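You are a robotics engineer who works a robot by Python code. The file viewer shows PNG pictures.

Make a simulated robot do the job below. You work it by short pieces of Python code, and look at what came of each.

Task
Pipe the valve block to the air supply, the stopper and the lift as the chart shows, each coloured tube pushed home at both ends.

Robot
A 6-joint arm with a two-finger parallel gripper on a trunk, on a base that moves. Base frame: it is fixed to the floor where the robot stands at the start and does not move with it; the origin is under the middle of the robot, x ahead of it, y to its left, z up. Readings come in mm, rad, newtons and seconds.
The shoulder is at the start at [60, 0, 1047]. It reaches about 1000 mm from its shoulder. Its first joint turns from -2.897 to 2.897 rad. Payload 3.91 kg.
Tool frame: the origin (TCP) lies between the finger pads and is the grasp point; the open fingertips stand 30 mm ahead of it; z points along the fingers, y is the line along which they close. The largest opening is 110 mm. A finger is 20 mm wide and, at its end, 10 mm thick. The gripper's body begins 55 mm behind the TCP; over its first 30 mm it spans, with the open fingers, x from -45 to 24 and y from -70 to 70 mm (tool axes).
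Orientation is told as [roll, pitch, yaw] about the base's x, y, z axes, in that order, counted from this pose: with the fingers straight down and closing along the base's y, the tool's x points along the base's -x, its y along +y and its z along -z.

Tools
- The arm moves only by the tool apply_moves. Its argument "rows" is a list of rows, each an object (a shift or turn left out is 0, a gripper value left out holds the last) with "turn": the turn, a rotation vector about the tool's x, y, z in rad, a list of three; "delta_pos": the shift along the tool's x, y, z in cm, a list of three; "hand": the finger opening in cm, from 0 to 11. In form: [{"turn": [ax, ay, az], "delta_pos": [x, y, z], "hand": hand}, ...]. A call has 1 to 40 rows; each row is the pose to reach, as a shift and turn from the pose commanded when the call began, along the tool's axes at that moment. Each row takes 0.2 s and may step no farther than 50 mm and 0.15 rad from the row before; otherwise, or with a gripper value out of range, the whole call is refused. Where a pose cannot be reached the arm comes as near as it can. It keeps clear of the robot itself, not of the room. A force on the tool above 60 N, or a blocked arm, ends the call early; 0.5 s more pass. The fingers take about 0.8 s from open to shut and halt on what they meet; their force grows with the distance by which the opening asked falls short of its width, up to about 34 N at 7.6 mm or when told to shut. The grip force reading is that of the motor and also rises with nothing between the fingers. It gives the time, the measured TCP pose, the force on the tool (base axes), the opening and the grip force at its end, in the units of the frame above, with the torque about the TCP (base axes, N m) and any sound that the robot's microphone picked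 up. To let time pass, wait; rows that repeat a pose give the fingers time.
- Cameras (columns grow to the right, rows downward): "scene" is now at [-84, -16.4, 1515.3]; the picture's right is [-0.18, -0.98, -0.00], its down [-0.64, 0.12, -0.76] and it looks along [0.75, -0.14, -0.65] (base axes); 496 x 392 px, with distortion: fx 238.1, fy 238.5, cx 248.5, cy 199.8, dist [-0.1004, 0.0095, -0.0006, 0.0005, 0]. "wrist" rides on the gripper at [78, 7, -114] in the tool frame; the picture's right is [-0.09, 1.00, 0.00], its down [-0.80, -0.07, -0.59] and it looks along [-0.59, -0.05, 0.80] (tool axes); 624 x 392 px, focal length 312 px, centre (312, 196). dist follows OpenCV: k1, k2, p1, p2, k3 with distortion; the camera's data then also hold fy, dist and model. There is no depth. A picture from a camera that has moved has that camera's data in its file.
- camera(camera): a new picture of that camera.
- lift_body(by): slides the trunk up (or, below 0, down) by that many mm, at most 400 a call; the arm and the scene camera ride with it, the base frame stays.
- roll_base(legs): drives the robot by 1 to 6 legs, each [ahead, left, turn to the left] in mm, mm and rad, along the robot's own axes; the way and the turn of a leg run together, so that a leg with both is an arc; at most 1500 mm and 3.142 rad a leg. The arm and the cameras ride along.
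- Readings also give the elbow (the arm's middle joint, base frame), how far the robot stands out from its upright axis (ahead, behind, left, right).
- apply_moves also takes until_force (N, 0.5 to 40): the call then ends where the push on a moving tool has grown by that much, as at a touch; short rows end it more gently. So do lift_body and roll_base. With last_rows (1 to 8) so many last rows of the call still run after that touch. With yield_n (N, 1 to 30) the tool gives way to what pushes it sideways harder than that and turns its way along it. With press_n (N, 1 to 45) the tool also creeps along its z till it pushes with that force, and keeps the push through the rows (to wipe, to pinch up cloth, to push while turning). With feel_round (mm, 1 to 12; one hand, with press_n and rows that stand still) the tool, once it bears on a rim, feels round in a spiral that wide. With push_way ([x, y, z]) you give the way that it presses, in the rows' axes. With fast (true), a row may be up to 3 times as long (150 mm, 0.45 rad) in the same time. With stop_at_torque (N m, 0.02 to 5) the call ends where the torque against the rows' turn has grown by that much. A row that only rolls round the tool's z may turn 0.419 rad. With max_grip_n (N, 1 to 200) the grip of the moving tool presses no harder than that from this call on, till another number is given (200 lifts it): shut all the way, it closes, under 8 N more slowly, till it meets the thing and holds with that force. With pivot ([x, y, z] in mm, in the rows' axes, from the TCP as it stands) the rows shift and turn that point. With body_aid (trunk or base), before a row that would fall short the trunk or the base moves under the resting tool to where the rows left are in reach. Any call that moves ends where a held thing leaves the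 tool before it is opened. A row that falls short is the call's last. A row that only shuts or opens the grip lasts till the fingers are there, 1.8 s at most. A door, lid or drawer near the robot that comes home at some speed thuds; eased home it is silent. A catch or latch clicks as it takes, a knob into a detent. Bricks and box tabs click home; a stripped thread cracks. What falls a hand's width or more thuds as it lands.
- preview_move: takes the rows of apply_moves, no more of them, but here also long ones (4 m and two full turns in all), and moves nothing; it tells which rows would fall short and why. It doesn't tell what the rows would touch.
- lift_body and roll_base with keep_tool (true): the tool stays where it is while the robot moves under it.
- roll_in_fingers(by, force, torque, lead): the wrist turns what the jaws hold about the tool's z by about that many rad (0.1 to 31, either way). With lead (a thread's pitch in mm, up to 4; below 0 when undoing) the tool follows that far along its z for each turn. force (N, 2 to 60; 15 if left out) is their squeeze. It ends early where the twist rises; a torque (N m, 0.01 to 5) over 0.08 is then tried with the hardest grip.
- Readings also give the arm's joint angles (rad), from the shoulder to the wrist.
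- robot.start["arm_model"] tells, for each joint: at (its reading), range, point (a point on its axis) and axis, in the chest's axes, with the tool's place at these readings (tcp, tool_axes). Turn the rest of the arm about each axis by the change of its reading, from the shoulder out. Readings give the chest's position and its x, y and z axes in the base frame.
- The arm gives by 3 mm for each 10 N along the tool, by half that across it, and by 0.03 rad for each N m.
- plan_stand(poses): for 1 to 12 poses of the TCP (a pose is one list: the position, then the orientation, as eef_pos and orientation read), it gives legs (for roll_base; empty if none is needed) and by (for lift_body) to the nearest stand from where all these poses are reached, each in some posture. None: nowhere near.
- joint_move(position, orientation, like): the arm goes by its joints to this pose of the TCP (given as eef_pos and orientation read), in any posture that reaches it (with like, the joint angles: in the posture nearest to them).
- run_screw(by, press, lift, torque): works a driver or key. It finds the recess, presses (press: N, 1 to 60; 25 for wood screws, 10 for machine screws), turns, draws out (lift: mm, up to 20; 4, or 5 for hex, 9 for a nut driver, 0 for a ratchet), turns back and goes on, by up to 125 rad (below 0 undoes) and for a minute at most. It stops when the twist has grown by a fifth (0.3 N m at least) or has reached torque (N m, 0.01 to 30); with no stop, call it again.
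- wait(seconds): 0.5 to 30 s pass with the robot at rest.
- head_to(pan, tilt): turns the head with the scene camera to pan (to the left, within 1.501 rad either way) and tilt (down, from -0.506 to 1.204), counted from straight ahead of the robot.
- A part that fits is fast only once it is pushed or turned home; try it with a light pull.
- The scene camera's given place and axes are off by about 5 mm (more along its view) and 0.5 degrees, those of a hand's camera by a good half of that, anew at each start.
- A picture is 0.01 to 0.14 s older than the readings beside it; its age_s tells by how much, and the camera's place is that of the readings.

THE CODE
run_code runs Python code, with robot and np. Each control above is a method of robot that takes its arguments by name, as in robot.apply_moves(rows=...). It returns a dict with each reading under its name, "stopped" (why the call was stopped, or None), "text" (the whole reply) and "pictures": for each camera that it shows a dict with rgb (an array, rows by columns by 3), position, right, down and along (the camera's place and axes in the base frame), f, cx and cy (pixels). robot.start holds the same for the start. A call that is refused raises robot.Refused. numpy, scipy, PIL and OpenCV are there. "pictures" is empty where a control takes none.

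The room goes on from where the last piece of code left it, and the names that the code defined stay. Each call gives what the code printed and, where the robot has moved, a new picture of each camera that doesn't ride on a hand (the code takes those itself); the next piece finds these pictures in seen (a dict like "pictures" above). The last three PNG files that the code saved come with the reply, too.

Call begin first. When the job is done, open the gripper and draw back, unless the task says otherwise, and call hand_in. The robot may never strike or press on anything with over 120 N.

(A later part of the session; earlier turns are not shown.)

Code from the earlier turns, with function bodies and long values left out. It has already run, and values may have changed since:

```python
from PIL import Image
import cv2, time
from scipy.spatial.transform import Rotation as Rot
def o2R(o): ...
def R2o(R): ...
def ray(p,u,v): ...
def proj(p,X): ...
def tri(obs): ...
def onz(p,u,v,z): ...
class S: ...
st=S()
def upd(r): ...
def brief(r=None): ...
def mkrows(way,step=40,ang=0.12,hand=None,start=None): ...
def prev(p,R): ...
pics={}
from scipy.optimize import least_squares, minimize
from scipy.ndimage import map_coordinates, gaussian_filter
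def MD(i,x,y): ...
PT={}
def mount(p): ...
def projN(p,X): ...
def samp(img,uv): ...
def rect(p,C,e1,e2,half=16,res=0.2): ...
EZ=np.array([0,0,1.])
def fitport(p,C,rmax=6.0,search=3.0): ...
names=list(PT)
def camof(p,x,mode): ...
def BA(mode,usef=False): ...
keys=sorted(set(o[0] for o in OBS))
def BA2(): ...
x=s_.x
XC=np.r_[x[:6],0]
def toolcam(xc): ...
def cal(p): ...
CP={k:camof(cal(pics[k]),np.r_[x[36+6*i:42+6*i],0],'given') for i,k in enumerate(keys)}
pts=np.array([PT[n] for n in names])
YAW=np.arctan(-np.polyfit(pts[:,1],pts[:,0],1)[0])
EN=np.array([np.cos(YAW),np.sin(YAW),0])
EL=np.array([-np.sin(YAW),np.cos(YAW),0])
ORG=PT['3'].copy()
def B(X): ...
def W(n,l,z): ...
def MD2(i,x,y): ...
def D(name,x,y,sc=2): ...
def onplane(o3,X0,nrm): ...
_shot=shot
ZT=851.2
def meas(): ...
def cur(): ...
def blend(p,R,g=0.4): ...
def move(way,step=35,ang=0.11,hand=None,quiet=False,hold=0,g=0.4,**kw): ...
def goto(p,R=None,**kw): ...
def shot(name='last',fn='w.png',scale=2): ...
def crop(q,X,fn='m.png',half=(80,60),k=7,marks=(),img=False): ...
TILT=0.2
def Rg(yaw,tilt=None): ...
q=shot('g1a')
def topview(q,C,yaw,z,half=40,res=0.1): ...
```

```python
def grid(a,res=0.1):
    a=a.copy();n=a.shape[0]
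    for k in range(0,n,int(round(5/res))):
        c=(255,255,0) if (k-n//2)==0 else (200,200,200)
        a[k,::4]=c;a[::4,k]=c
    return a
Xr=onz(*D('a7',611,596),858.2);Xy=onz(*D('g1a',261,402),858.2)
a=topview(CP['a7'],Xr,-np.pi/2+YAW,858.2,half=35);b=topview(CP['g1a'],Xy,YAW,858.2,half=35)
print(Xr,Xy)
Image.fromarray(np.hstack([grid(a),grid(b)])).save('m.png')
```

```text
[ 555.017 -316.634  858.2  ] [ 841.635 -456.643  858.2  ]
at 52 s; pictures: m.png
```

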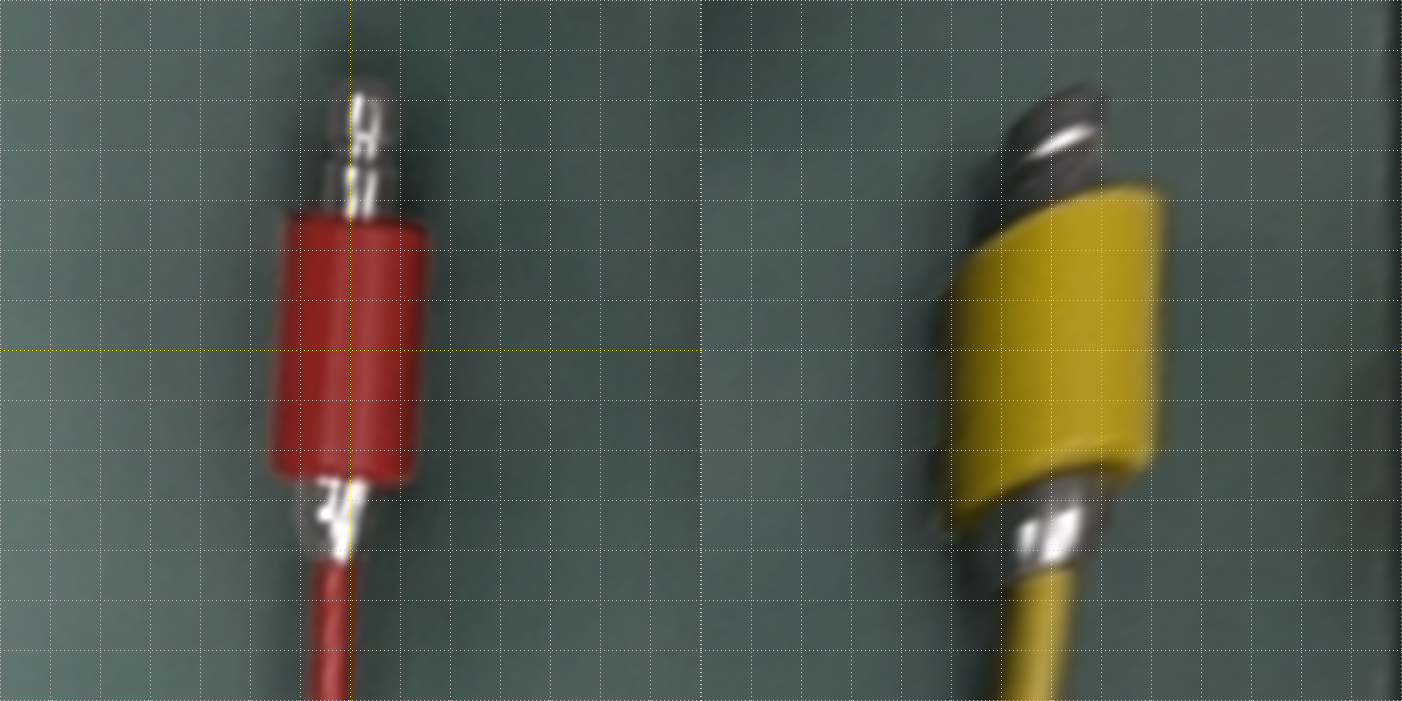

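```python
PR,PL,NL,NR=7.0,26.0,14.0,3.5
def basis(a):
    a=a/np.linalg.norm(a);e=np.cross([0,0,1.],a);e/=np.linalg.norm(e);return a,e,np.cross(a,e)
def circ(C,a,s,r,n=48):
    a,e,f=basis(a);t=np.linspace(0,2*np.pi,n,endpoint=False)
    return C+s*a+r*(np.cos(t)[:,None]*e+np.sin(t)[:,None]*f)
def hull(q,pts): 
    return cv2.convexHull(projN(q,pts).astype(np.float32))[:,0,:].astype(float)
def contour(h,n=120):
    h=np.vstack([h,h[:1]]);d=np.r_[0,np.cumsum(np.linalg.norm(np.diff(h,axis=0),axis=1))]
    t=np.linspace(0,d[-1],n,endpoint=False)
    P_=np.stack([np.interp(t,d,h[:,0]),np.interp(t,d,h[:,1])],1)
    T=np.roll(P_,-1,0)-np.roll(P_,1,0);N=np.stack([T[:,1],-T[:,0]],1);N/=np.linalg.norm(N,axis=1)[:,None]+1e-9
    if ((P_-P_.mean(0))*N).sum()<0:N=-N
    return P_,N
def bodypts(C,a,r=None): 
    r=r or PR
    return np.vstack([circ(C,a,PL/2-0.7,r),circ(C,a,-PL/2+0.7,r),circ(C,a,PL/2,r-0.7),circ(C,a,-PL/2,r-0.7)])
def nosepts(C,a): return np.vstack([circ(C,a,PL/2,NR),circ(C,a,PL/2+NL-2.5,NR),circ(C,a,PL/2+NL-1,NR-0.6),circ(C,a,PL/2+NL,NR-1.6)])
def conepts(C,a): return np.vstack([circ(C,a,-PL/2,4.4),circ(C,a,-PL/2-4,4.0),circ(C,a,-PL/2-8,2.6)])
def colmap(q,col):
    I=q['rgb'].astype(float);R_,G_,B_=I[...,0],I[...,1],I[...,2];s=I.sum(2)+30
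    return {'g':(G_-(R_+B_)/2)/s*3,'r':(R_-(G_+B_)/2)/s*2,'b':(B_-(R_+G_)/2)/s*3,'y':((R_+G_)/2-B_)/s*3,'w':R_/150}[col]
def fitplug(q,col,C0,yaw0,span=4,yspan=0.15):
    m=colmap(q,col)
    def model(v): return np.array([v[0],v[1],ZT+PR]),np.array([np.cos(v[2]),np.sin(v[2]),0])
    def cost(v,ms,dd):
        C,a=model(v);P_,N=contour(hull(q,bodypts(C,a)))
        f=lambda U: map_coordinates(ms,[U[:,1]-.5,U[:,0]-.5],order=1,mode='nearest')
        return -(f(P_-dd*N)-f(P_+dd*N)).mean()
    ms=gaussian_filter(m,1.5)
    v=min(([C0[0]+i,C0[1]+j,yaw0+k] for i in np.linspace(-span,span,5) for j in np.linspace(-span,span,5) for k in np.linspace(-yspan,yspan,3)),key=lambda v:cost(v,ms,2.5))
    for sg,dd in [(1.5,2.5),(0.7,1.2)]:
        ms=gaussian_filter(m,sg);v=np.array(v)
        r_=minimize(cost,v,args=(ms,dd),method='Nelder-Mead',options=dict(initial_simplex=np.vstack([v,v+np.diag([.7,.7,.05])]),xatol=0.003,fatol=1e-5));v=r_.x
    return model(v)[0],v[2],-r_.fun
def overlay(q,C,a,fn='m.png',half=(80,60),k=7,extra=(),img=False,centre=None):
    X=C if centre is None else centre
    A=crop(q,X,None,half,k,extra,True);x0,y0,_=crop(q,X,None,half,k)
    for pts in [bodypts(C,a),nosepts(C,a),conepts(C,a)]:
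        P_,_n=contour(hull(q,pts),50)
        for t in ((np.array([624,392])-P_)-[x0,y0])*k: cv2.circle(A,(int(t[0]),int(t[1])),1,(0,255,255),-1)
    if fn: Image.fromarray(A).save(fn)
    if img: return A
def dirv(y): return np.array([np.cos(y),np.sin(y),0])
C0=onz(*D('g1a',599,520),ZT+PR)
C,yw,sc=fitplug(CP['g1a'],'g',C0,-np.pi/2+0.1);print(C0,C,yw,sc)
overlay(CP['g1a'],C,dirv(yw))
C_,yw_,sc=fitplug(CP['a7'],'r',Xr,-np.pi/2+0.05);print(C_,yw_,sc)
overlay(CP['a7'],C_,dirv(yw_),fn='m2.png',half=(50,35),k=10)
```

```text
[ 716.694 -405.939  858.2  ] [ 716.551 -404.766  858.2  ] -1.4818098649017988 0.22566601357812424
[ 555.058 -316.745  858.2  ] -1.535005158400283 0.5379481177616713
at 52 s; pictures: m.png, m2.png
```

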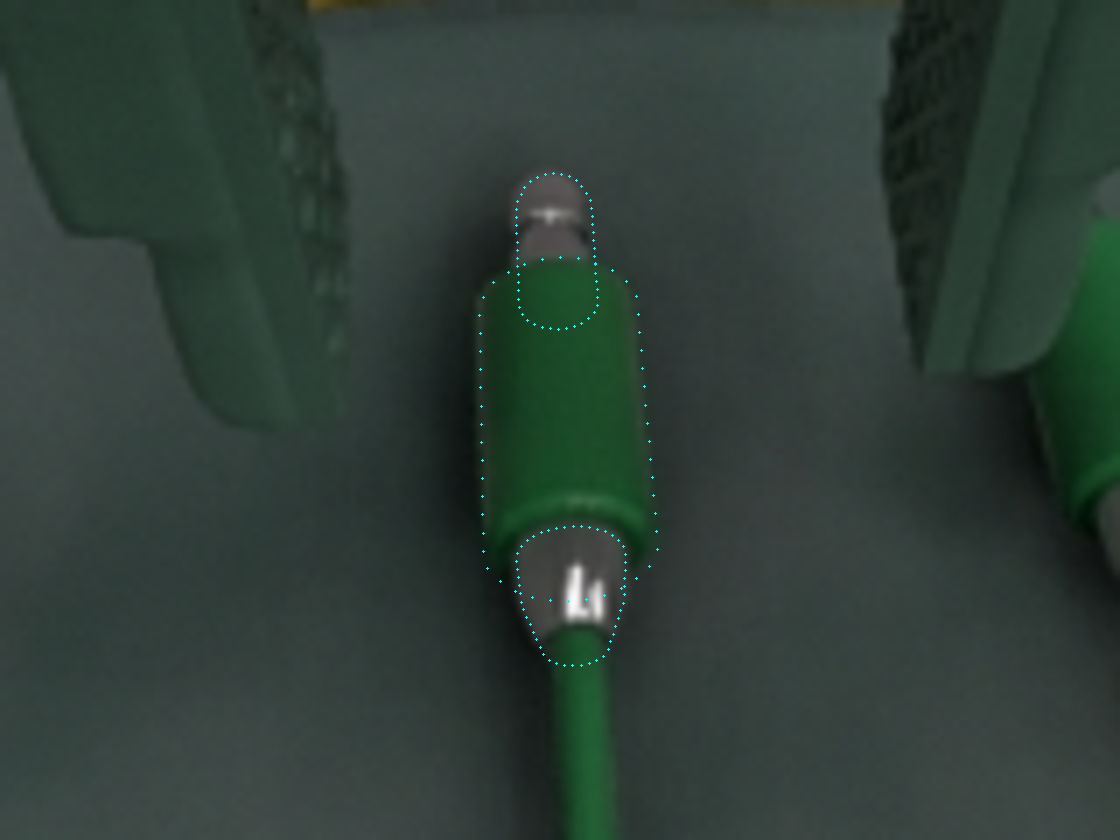

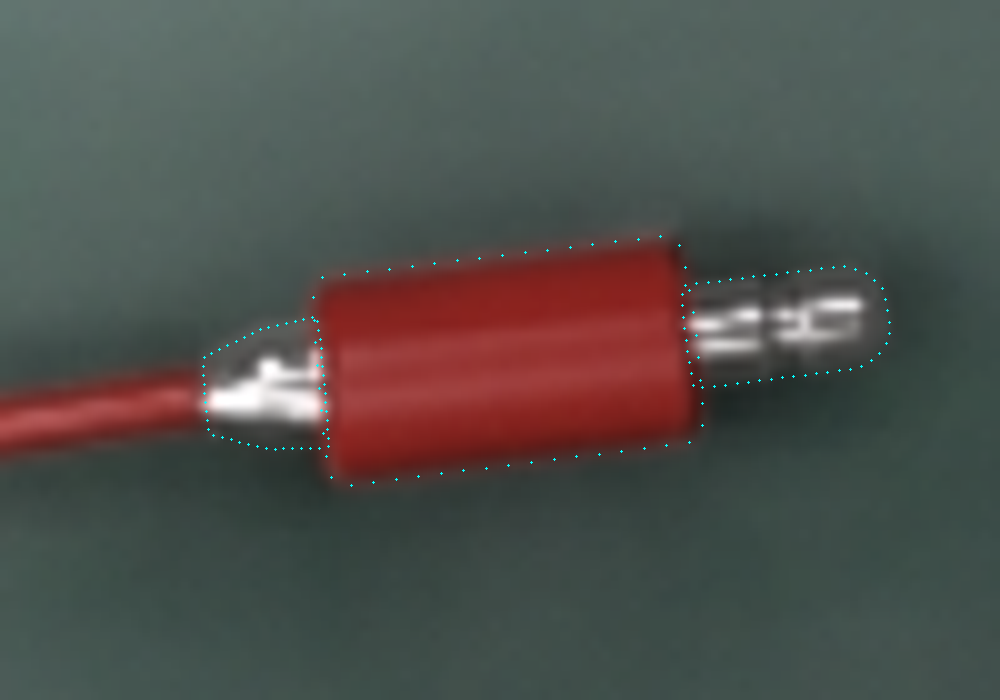

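```python
GD=25.6
def grasp_pose(C,yw,back=2.0):
    R=Rg(yw);return C-back*dirv(yw)-R@np.array([0,0,GD]),R
pg,R=grasp_pose(C,yw)
goto(pg+[0,0,6],R,hand=3.4,hold=2,step=15)
q=shot('g1b');C,yw,sc=fitplug(q,'g',C,yw,span=2);print(C,yw,sc)
pg,R=grasp_pose(C,yw);print(pg)
goto(pg+[0,0,4],R,hold=1)
r=goto(pg+[0,0,-4],R,step=0.6,until_force=2.5)
r=upd(robot.wait(seconds=0.5));brief()
q=shot('g1c');overlay(q,C,dirv(yw))
```

```text
t 53.3 pos [715.8, -397.3, 888.3] ori [-0.004, -0.201, -1.484] F [0.6, 0.5, -0.3] T [0.03, 0.04, -0.02] w 34.2 g 0.0 stop None
    ['mean force: [-0.1, -0.05, -0.25]', "joints allow a turn about the tool's z of: [1.745, -4.014]"]
[ 717.313 -404.997  858.2  ] -1.5121552420817206 0.1806552209233039
[ 716.898 -397.923  883.29 ]
t 53.7 pos [717.1, -396.8, 886.3] ori [0.003, -0.2, -1.512] F [0.9, 0.1, -0.3] T [-0.02, -0.02, -0.01] w 34.2 g 0.1 stop None
    ["joints allow a turn about the tool's z of: [1.745, -4.014]"]
t 56.2 pos [719.5, -397.2, 881.9] ori [0.003, -0.2, -1.512] F [0.0, -0.2, 0.0] T [0.0, 0.05, 0.04] w 34.2 g 0.0 stop stopped in row 10: the force on the tool changed by as much as was asked; the commanded pose now lies on the row's line, as far along as the tool got
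    ["joints allow a turn about the tool's z of: [1.745, -4.014]", "stopped in row 10: the force on the tool changed by as much as was asked; the commanded pose now lies on the row's line, as far along as the tool got"]
t 56.7 pos [719.5, -397.1, 881.9] ori [0.003, -0.202, -1.512] F [0.1, -0.4, 0.3] T [-0.03, 0.06, 0.0] w 34.2 g 0.2 stop None
    ['mean force: [0.07, -0.9, 0.48]']
at 57 s; pictures: scene, w.png, m.png
```

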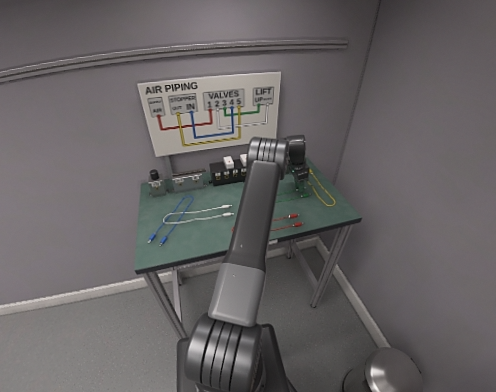

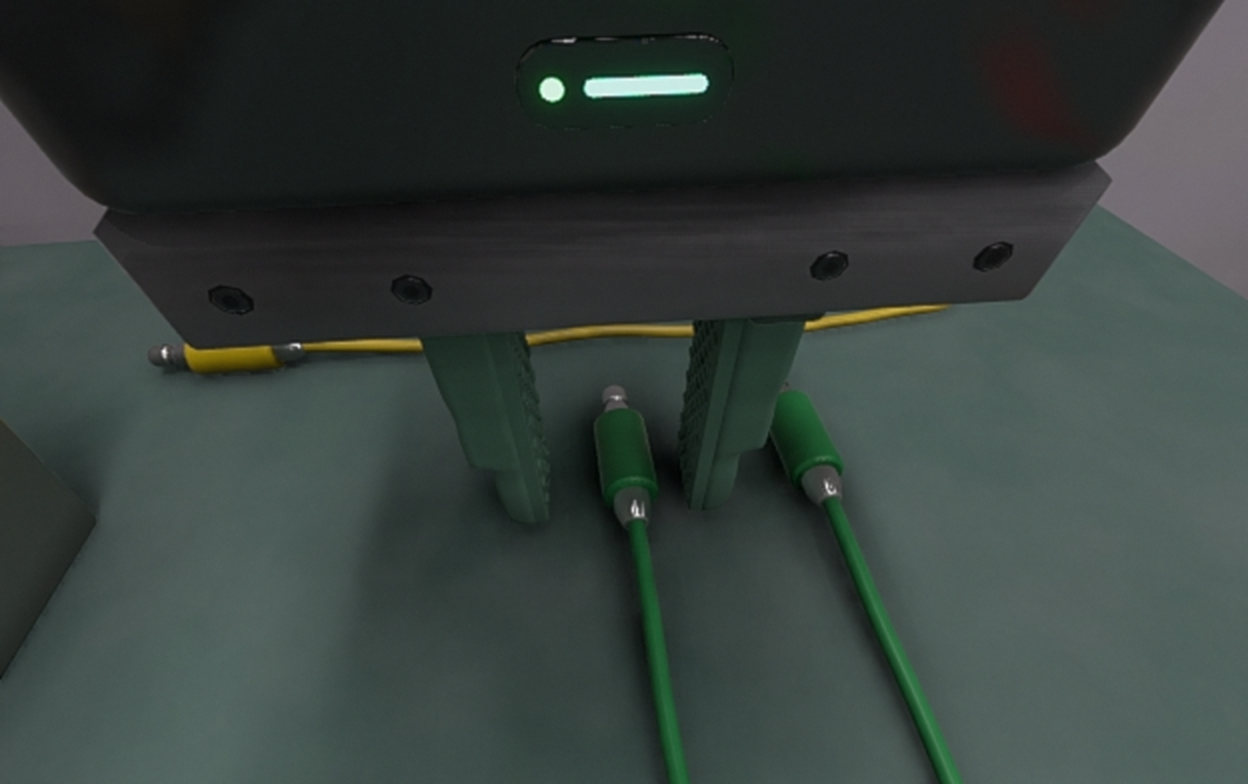

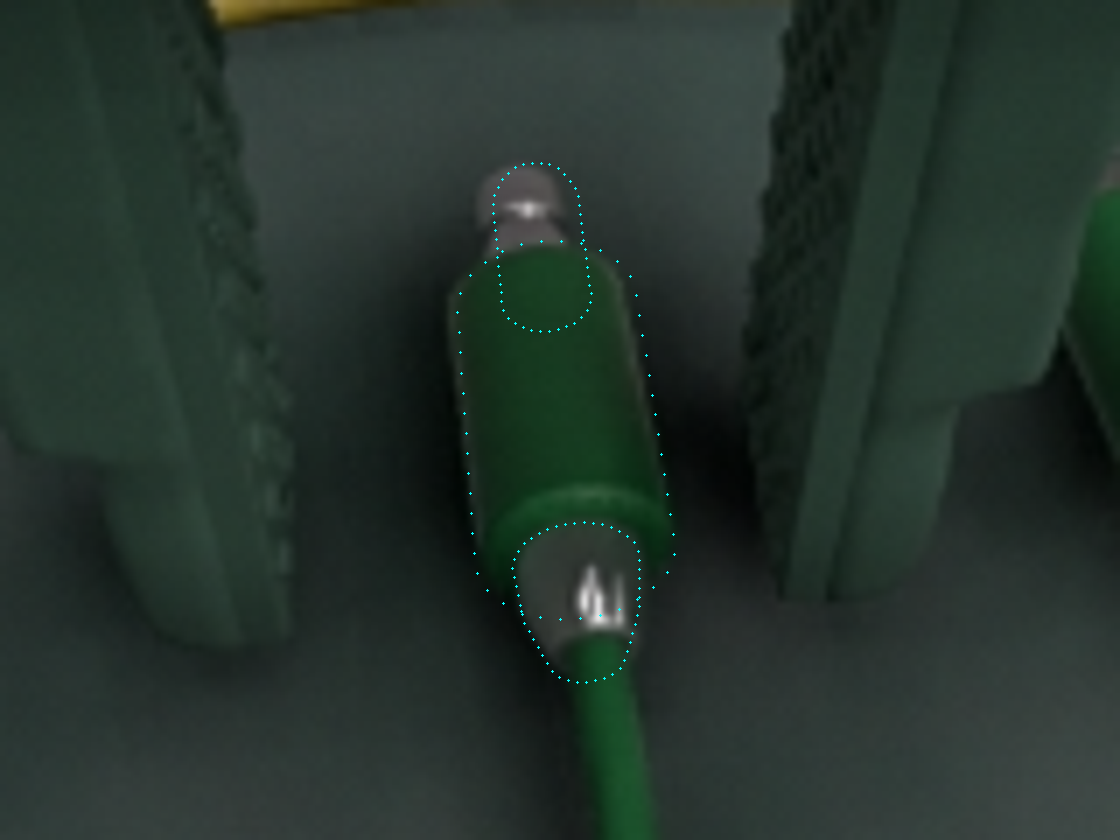

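```python
TC=toolcam(XC)
def cam_tool_pose(q):
    Cw=np.array([q['right'],q['down'],q['along']]).T;Ct=np.array([TC['right'],TC['down'],TC['along']]).T
    R=Cw@Ct.T;return q['position']-R@TC['position'],R
def rel(d,turn=None,**kw):
    p,R=cur()
    if turn is not None: R=Rot.from_rotvec(turn).as_matrix()@R
    kw.setdefault('g',0.0)
    return goto(p+np.array(d,float),R,**kw)
def yawof(R): return np.arctan2(-R[1,0],-R[0,0])
def wrap(a): return (a+np.pi)%(2*np.pi)-np.pi
C,yw,sc=fitplug(q,'g',C,yw,span=2);T,R=cam_tool_pose(q);print(C,yw,sc,T,R2o(R),R.T@(C-T))
pg,Rr=grasp_pose(C,yw);d=pg-T;print(d)
rel([0,0,1.2],quiet=True)
rel([d[0],d[1],0],turn=[0,0,wrap(yw-yawof(R))],hold=2)
q=shot('g1d');C,yw,sc=fitplug(q,'g',C,yw,span=2);T,R=cam_tool_pose(q);print(C,yw,sc,T,R2o(R),R.T@(C-T))
overlay(q,C,dirv(yw))
```

```text
[ 716.821 -404.852  858.2  ] -1.4977266400293834 0.17318484806741405 [ 719.496 -396.591  881.268] [ 0.004 -0.202 -1.51 ] [-3.302 -3.263 24.207]
[-3.192 -1.194  2.022]
t 57.9 pos [714.8, -398.8, 883.7] ori [0.003, -0.201, -1.503] F [-0.3, -0.2, 0.0] T [-0.01, 0.03, 0.02] w 34.2 g 0.0 stop None
    ['mean force: [-0.58, -0.35, 0.47]', "joints allow a turn about the tool's z of: [1.745, -4.014]"]
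[ 716.496 -405.863  858.2  ] -1.5094253270881823 0.17760520071905367 [ 715.593 -398.866  882.144] [ 0.005 -0.201 -1.501] [-2.111  0.281 24.871]
at 58 s; pictures: scene, w.png, m.png
```

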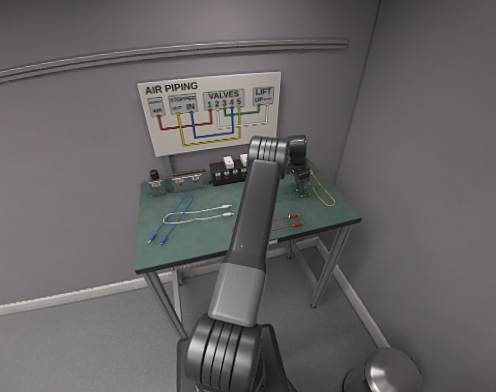

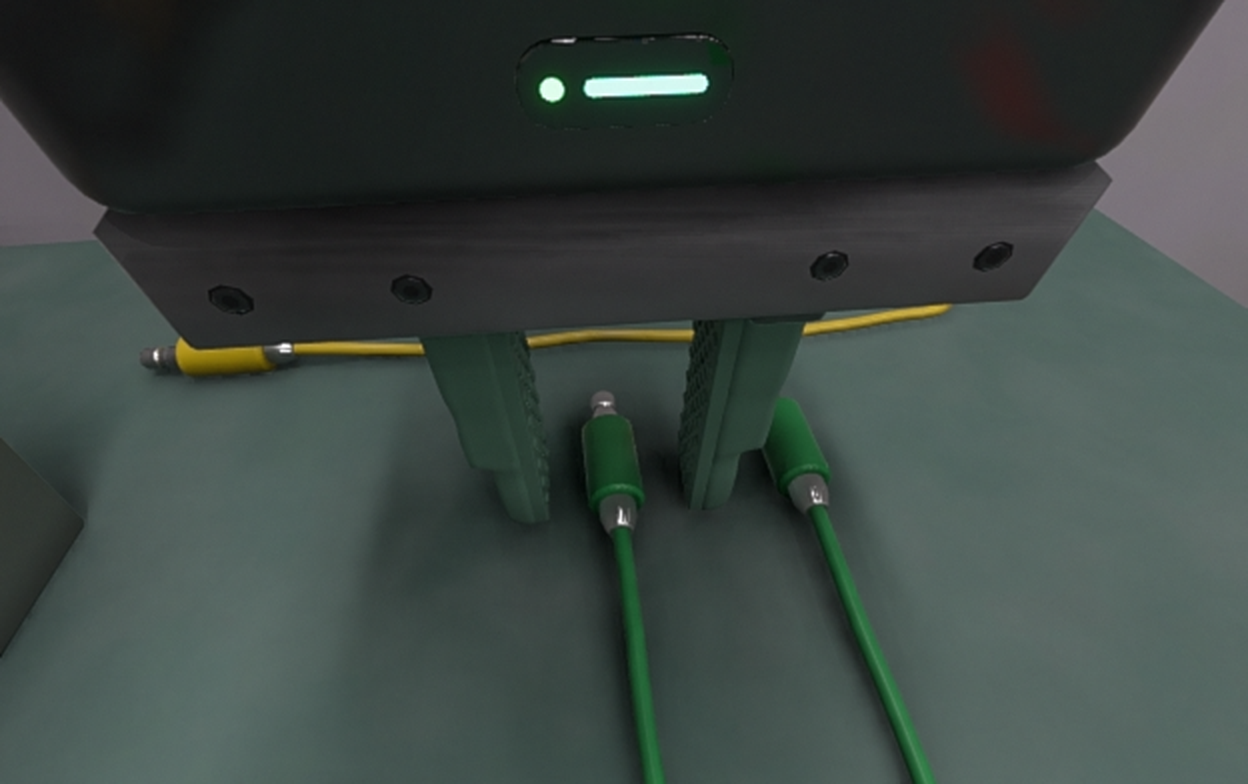

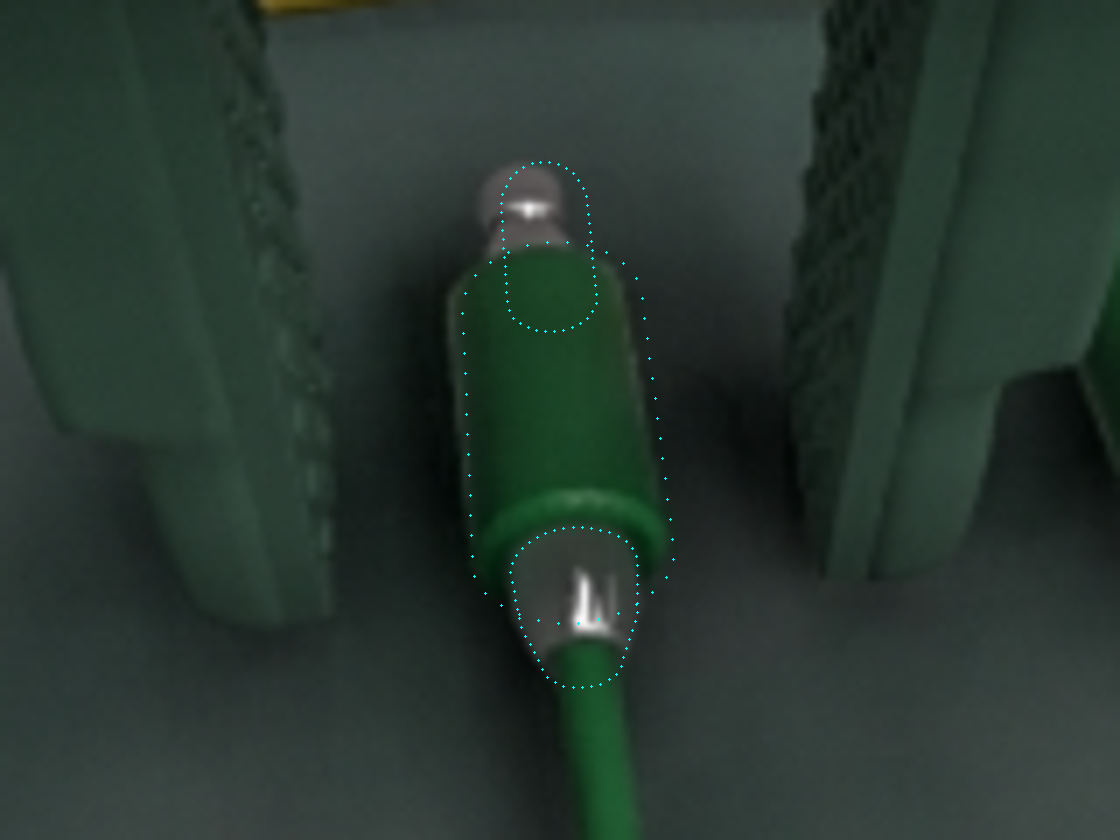

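```python
def grip(h,n=3,**kw):
    r=upd(robot.apply_moves(rows=[{'hand':h}]*n,**kw));brief();return r
rel([0,0,0],turn=[0,0,0.03],quiet=True)
r=upd(robot.apply_moves(rows=[{'hand':h} for h in (3.0,2.5,2.0,1.6,1.2,0.8,0.4,0,0,0)]));brief()
q=shot('g1e',fn=None)
rel([0,0,25],step=8,hold=2)
q=shot('g1f')
Cin=np.array([-2.1,0,24.9]);ain=np.array([-np.cos(TILT),0,np.sin(TILT)])
def tc_img(q):
    t=dict(TC);t['rgb']=q['rgb'];return t
def held_overlay(q,Cin,ain,**kw):
    T,R=cam_tool_pose(q);return overlay(q,T+R@Cin,R@ain,**kw)
A=held_overlay(CP['g1e'],Cin,ain,fn=None,img=True,half=(45,55));Bm=held_overlay(q,Cin,ain,fn=None,img=True,half=(45,55))
Image.fromarray(np.hstack([A,Bm])).save('m.png')
```

```text
t 61.7 pos [715.7, -399.5, 882.3] ori [-0.002, -0.198, -1.468] F [0.2, 0.0, -0.4] T [0.0, -0.01, -0.02] w 12.6 g 34.5 stop None
    ['mean force: [0.12, -0.07, -0.04]', "joints allow a turn about the tool's z of: [1.92, -4.014]"]
t 63.1 pos [715.1, -399.0, 908.6] ori [-0.002, -0.198, -1.468] F [-0.4, -0.3, 0.4] T [0.01, 0.0, 0.01] w 12.6 g 34.0 stop None
    ['mean force: [0.0, 0.27, -0.19]', "joints allow a turn about the tool's z of: [1.92, -4.014]"]
at 63 s; pictures: scene, w.png, m.png
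```

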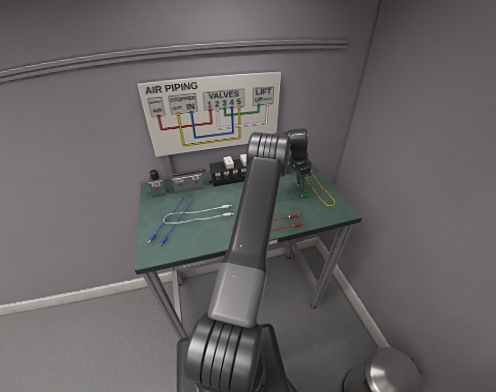

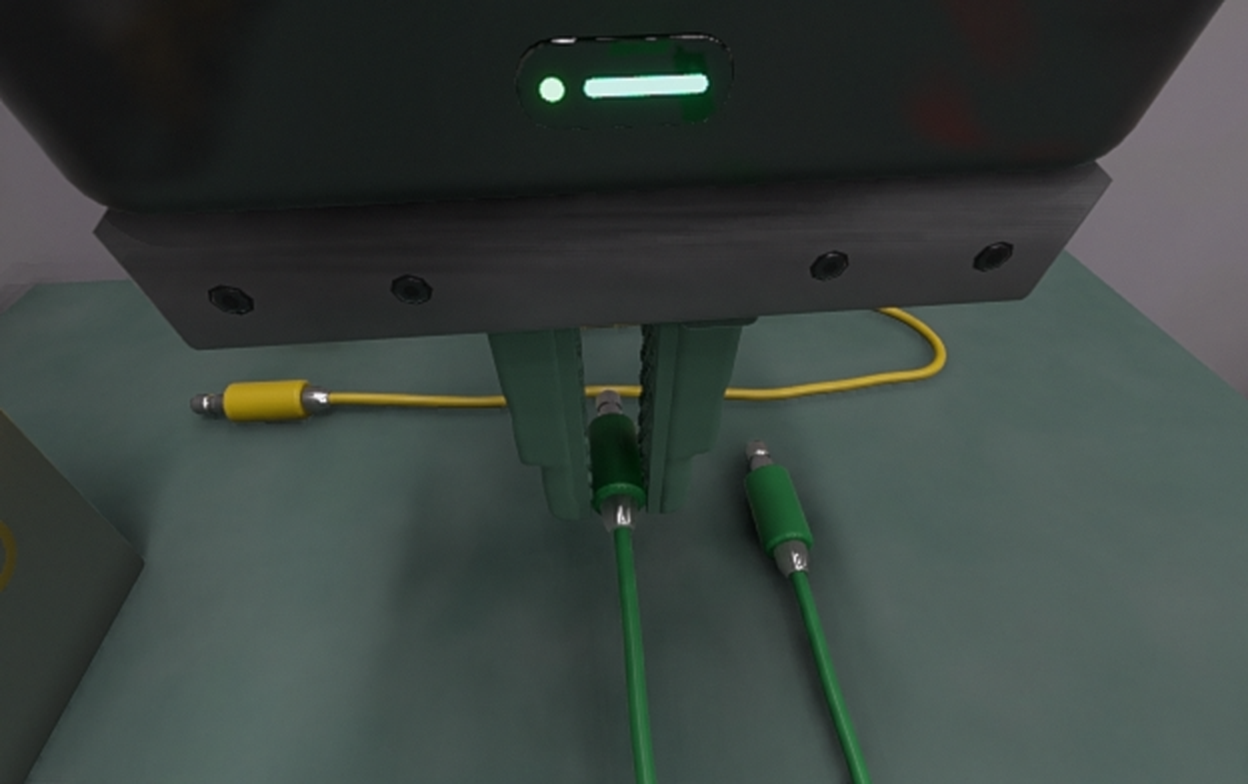

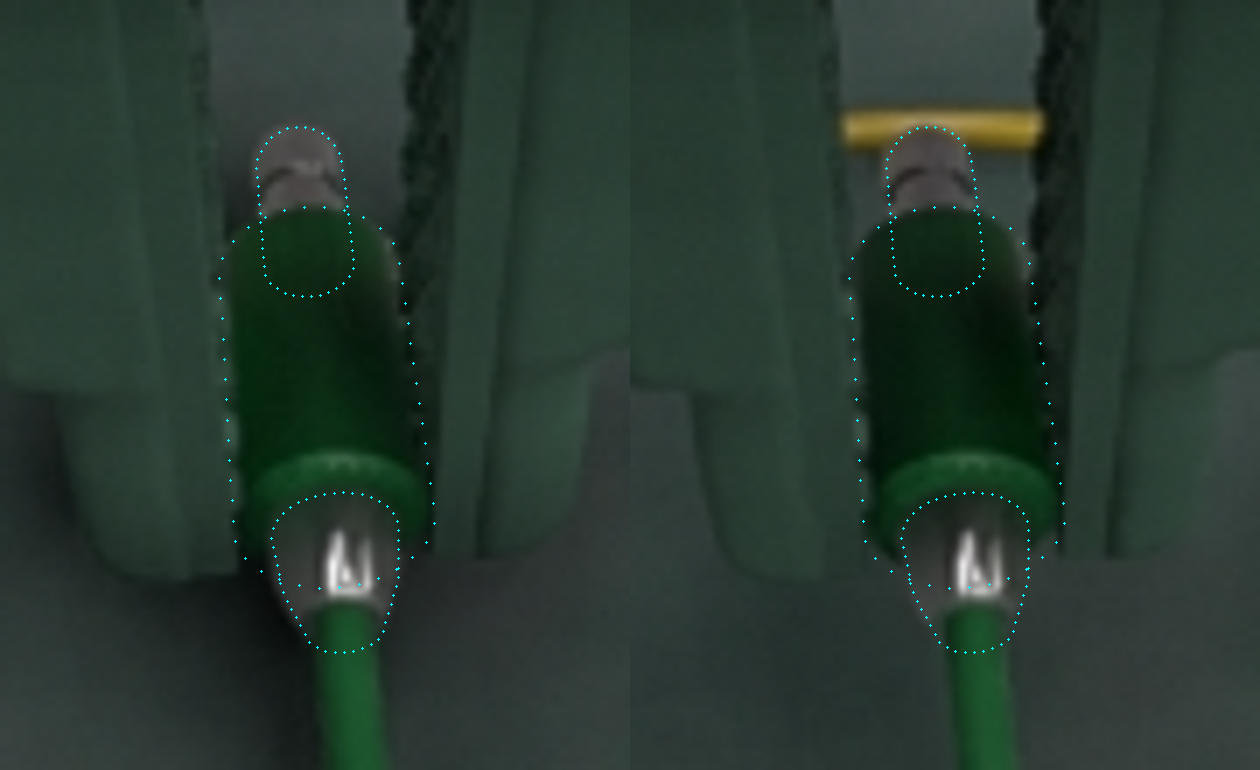

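```python
def tip_in(): return Cin+(PL/2+NL)*ain
def port_pose(n,gap):
    R=Rg(YAW);return PT[n]-gap*EN-R@tip_in(),R
p1,R1=port_pose('3',45)
pc,Rc=cur()
move([(pc+[0,0,35],None),(p1+[0,0,25],R1)],step=25,ang=0.11)
p2,_=port_pose('3',20)
goto(p2,R1,step=12,hold=2)
def look_port(n,name='last'):
    q=shot(name);T,R=cam_tool_pose(q)
    tip=T+R@tip_in()
    uv,f,a=fitport(q,PT[n],search=2)
    print('tip-port (n,l,z)',B(tip)-B(PT[n]),'port fit off',a,round(f,3),'yaw err',round(wrap(yawof(R)-YAW),4),'pitch',round((R@ain)[2],4))
    return q,tip,a,f
q,tip,a,f=look_port('3','g1g')
held_overlay(q,Cin,ain,centre=tip,extra=[circ(PT['3'],EN,0,10),circ(PT['3'],EN,0,3.6,16)])
```

```text
t 67.0 pos [742.5, -130.2, 942.8] ori [0.001, -0.2, 0.105] F [0.0, 0.6, 0.1] T [-0.01, 0.0, -0.01] w 12.6 g 33.9 stop None
    ["joints allow a turn about the tool's z of: [3.142, -2.793]"]
t 68.8 pos [771.9, -129.7, 917.9] ori [-0.001, -0.198, 0.105] F [-0.1, -0.6, -0.2] T [0.0, -0.02, 0.02] w 12.6 g 34.2 stop None
    ['mean force: [0.01, 0.23, -0.51]', "joints allow a turn about the tool's z of: [3.142, -2.793]"]
tip-port (n,l,z) [-21.317  -1.199  -0.712] port fit off [-0.616 -0.832] 0.029 yaw err 0.001 pitch -0.0016
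at 69 s; pictures: scene, w.png, m.png
```

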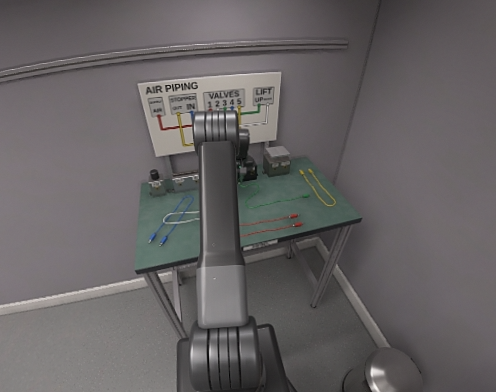

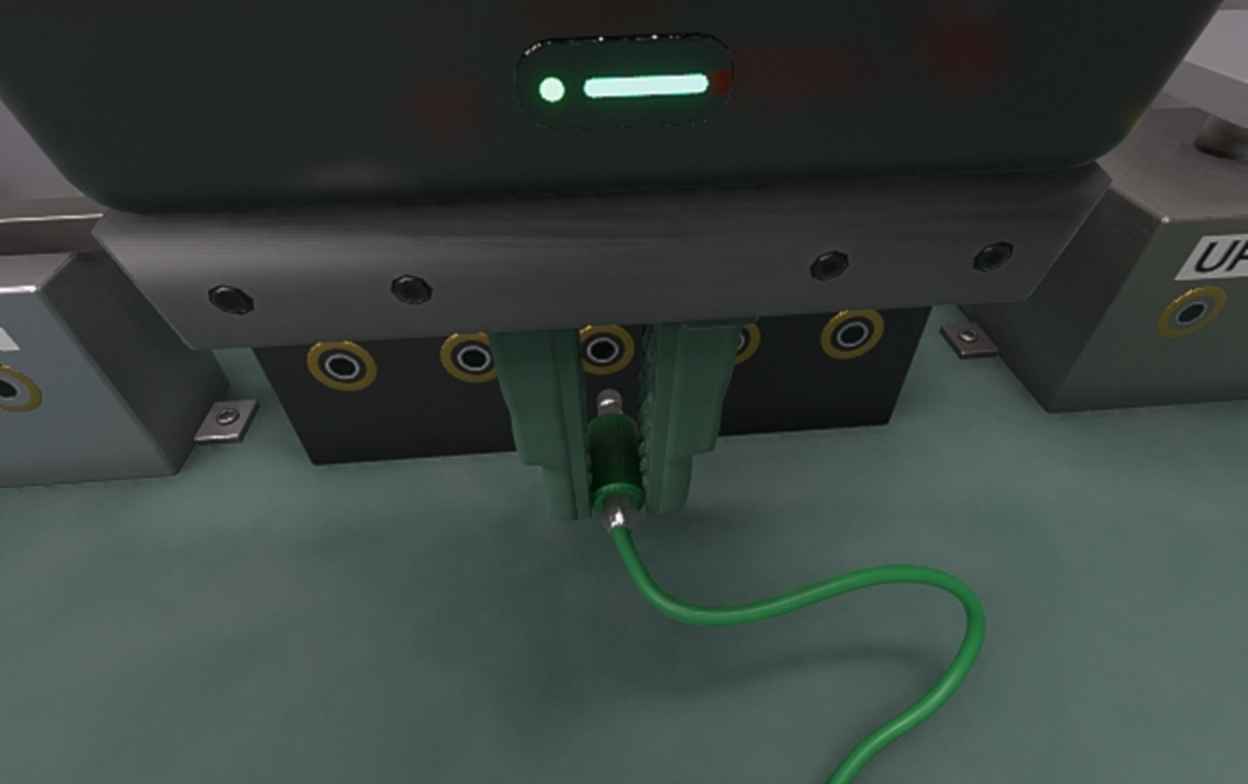

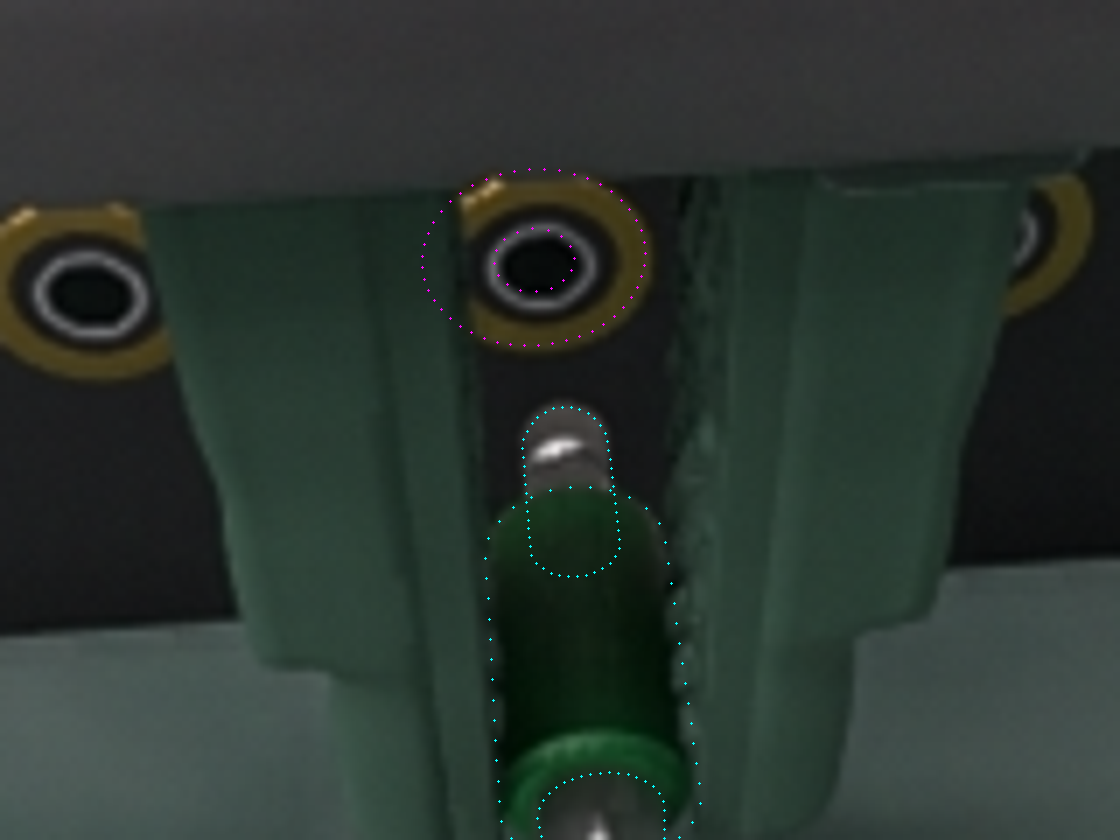

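```python
def refine(q,verbose=False):
    ob=[]
    for n in names:
        if (PT[n]-q['position'])@q['along']<30: continue
        uv=projN(q,PT[n])
        if not(12<uv[0]<612 and 12<uv[1]<380): continue
        uv,f,a=fitport(q,PT[n],search=2)
        if f<0.09 and np.abs(a).max()<3: ob.append((n,uv,f))
    def res(d):
        c=camof(q,np.r_[d,0],'given')
        return np.concatenate([d[:3]/0.7,d[3:]/0.002]+[(projN(c,PT[n])-uv)/0.12 for n,uv,f in ob])
    s=least_squares(res,np.zeros(6),loss='soft_l1',f_scale=2,x_scale=[1,1,1,.002,.002,.002])
    if verbose: print('  ports used',[(n,round(f,2)) for n,uv,f in ob],'d',s.x[:3],'res',np.abs(s.fun[6:]).max()*0.12 if ob else None)
    return camof(q,np.r_[s.x,0],'given')
def look_port(n,name='last',verbose=True,fn='w.png'):
    q=refine(shot(name,fn=fn),verbose);T,R=cam_tool_pose(q)
    tip=T+R@tip_in();e=B(tip)-B(PT[n])
    print('tip-port (n,l,z)',e,'yaw err',round(wrap(yawof(R)-YAW),4),'pitch',round((R@ain)[2],4))
    return q,tip,e
def align(n,gap,tries=4,tol=0.45):
    for i in range(tries):
        q,tip,e=look_port(n,verbose=(i==0))
        if abs(e[1])<tol and abs(e[2])<tol and abs(e[0]+gap)<1.6: break
        if i==tries-1: break
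        k=1.0 if i==0 else 0.7
        rel((-gap-e[0])*EN*(1 if abs(e[0]+gap)>1.6 else 0)-k*e[1]*EL-k*e[2]*EZ,step=6,hold=2,quiet=True)
    held_overlay(q,Cin,ain,centre=tip,extra=[circ(PT[n],EN,0,10),circ(PT[n],EN,0,3.6,16)])
    return q,tip,e
q,tip,e=align('3',5)
```

```text
ports used [('1', np.float64(0.03)), ('2', np.float64(0.03)), ('3', np.float64(0.03)), ('5', np.float64(0.03)), ('UP', np.float64(0.03))] d [0.608 0.474 0.064] res 0.045764722793364854
tip-port (n,l,z) [-20.808  -0.574  -0.293] yaw err 0.0009 pitch -0.0008
tip-port (n,l,z) [-5.785 -0.725  0.363] yaw err 0.0008 pitch 0.0005
tip-port (n,l,z) [-4.913  0.105  0.3  ] yaw err 0.001 pitch 0.0005
at 71 s; pictures: scene, w.png, m.png
```

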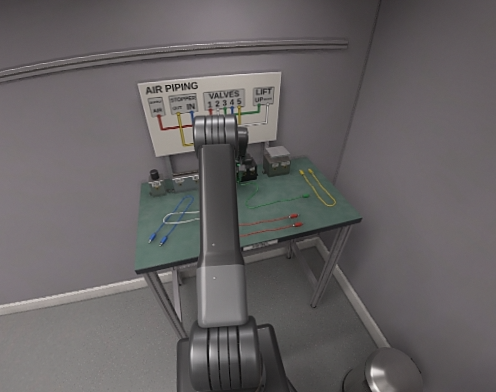

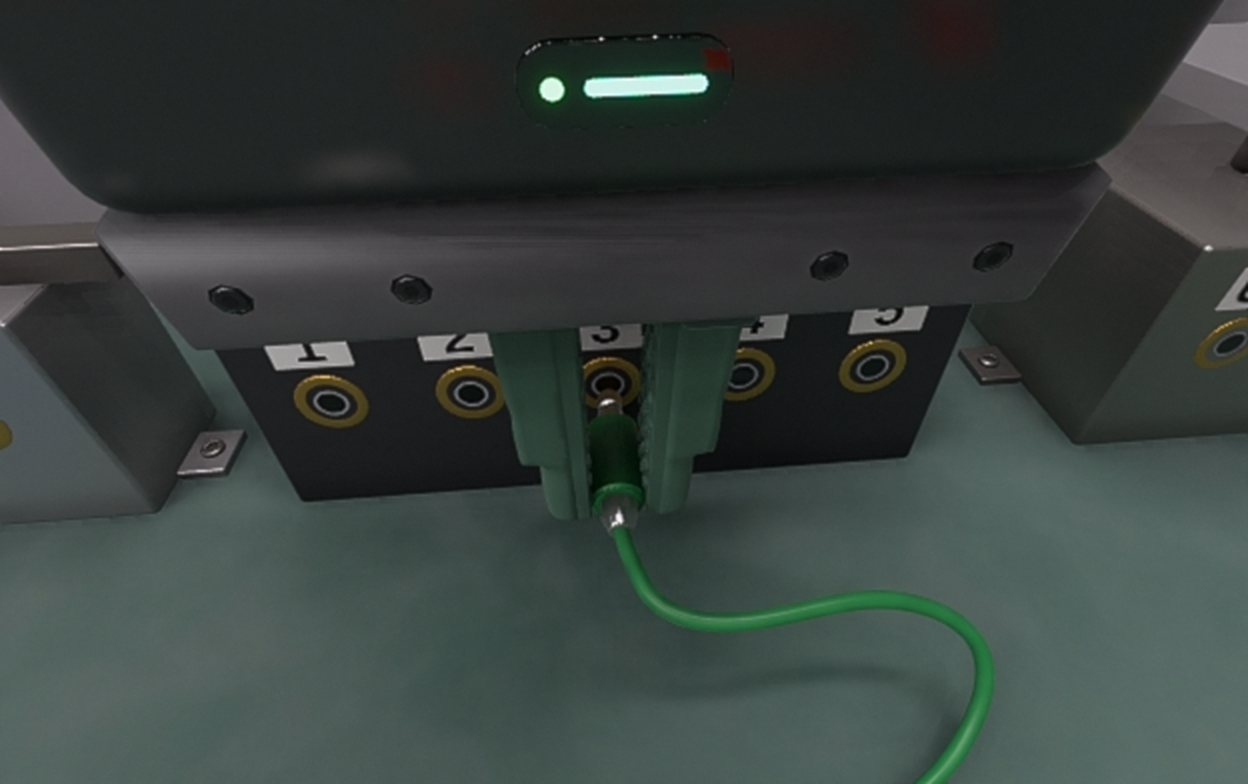

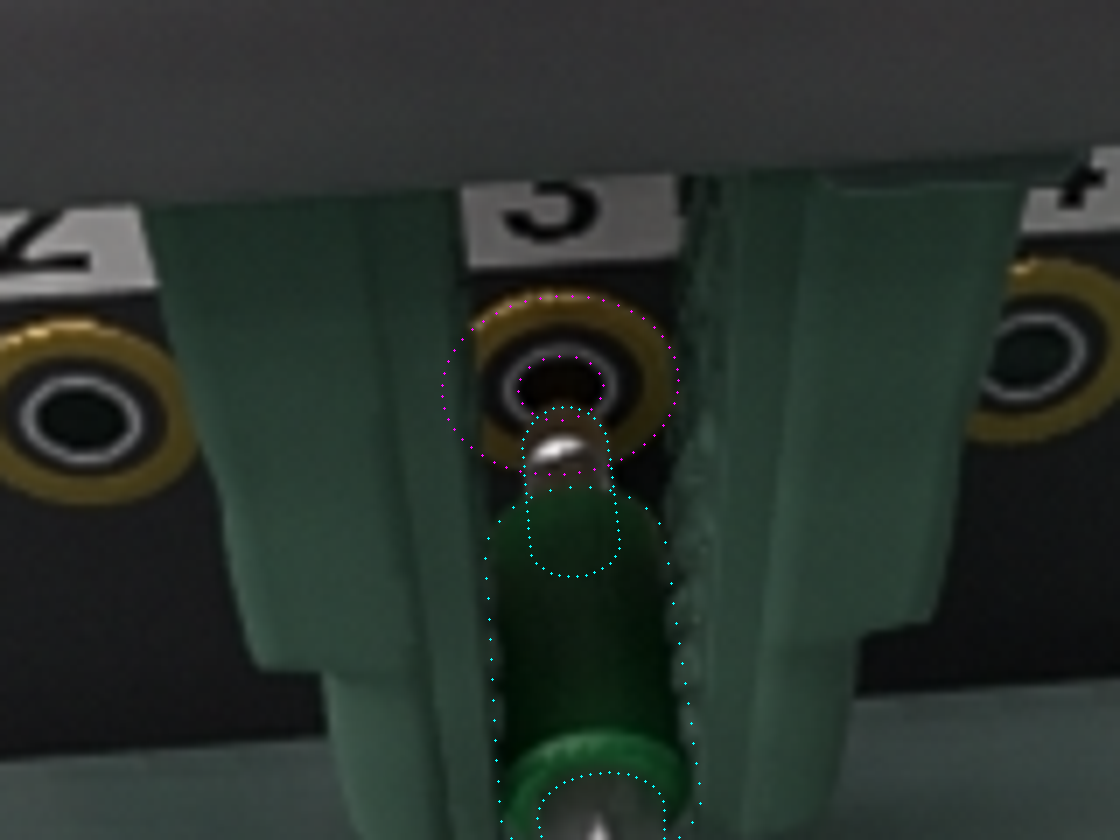

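```python
def FB(r=None):
    r=r or st.r
    F=np.array(r.get('mean force',r['force']),float);return np.array([F@EN,F@EL,F[2]])
def push(dist,lim,step=0.8):
    p,R=cur()
    rows=mkrows([(p+dist*EN,R)],step)
    r=upd(robot.apply_moves(rows=rows,until_force=lim))
    if r['stopped']:
        pm,_=meas();st.cmd=(p+EN*((pm-p)@EN),R)
    else: st.cmd=(p+dist*EN,R)
    brief();print('   F(n,l,z)',FB())
    return r
r=push(14,5)
q,tip,e=look_port('3')
held_overlay(q,Cin,ain,centre=tip,extra=[circ(PT['3'],EN,0,10),circ(PT['3'],EN,0,3.6,16)])
```

```text
t 73.1 pos [790.5, -126.3, 919.1] ori [-0.001, -0.2, 0.105] F [-0.2, -0.4, 2.4] T [0.0, -0.07, 0.01] w 12.6 g 33.8 stop stopped in row 9: the force on the tool changed by as much as was asked; the commanded pose now lies on the row's line, as far along as the tool got
    ["joints allow a turn about the tool's z of: [3.142, -2.793]", "stopped in row 9: the force on the tool changed by as much as was asked; the commanded pose now lies on the row's line, as far along as the tool got"]
   F(n,l,z) [-0.24  -0.378  2.4  ]
  ports used [('1', np.float64(0.03)), ('2', np.float64(0.03)), ('4', np.float64(0.05)), ('5', np.float64(0.04))] d [0.465 0.189 0.758] res 0.02996783178363671
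tip-port (n,l,z) [0.264 0.052 1.273] yaw err 0.0014 pitch 0.004
at 73 s; pictures: scene, w.png, m.png
```

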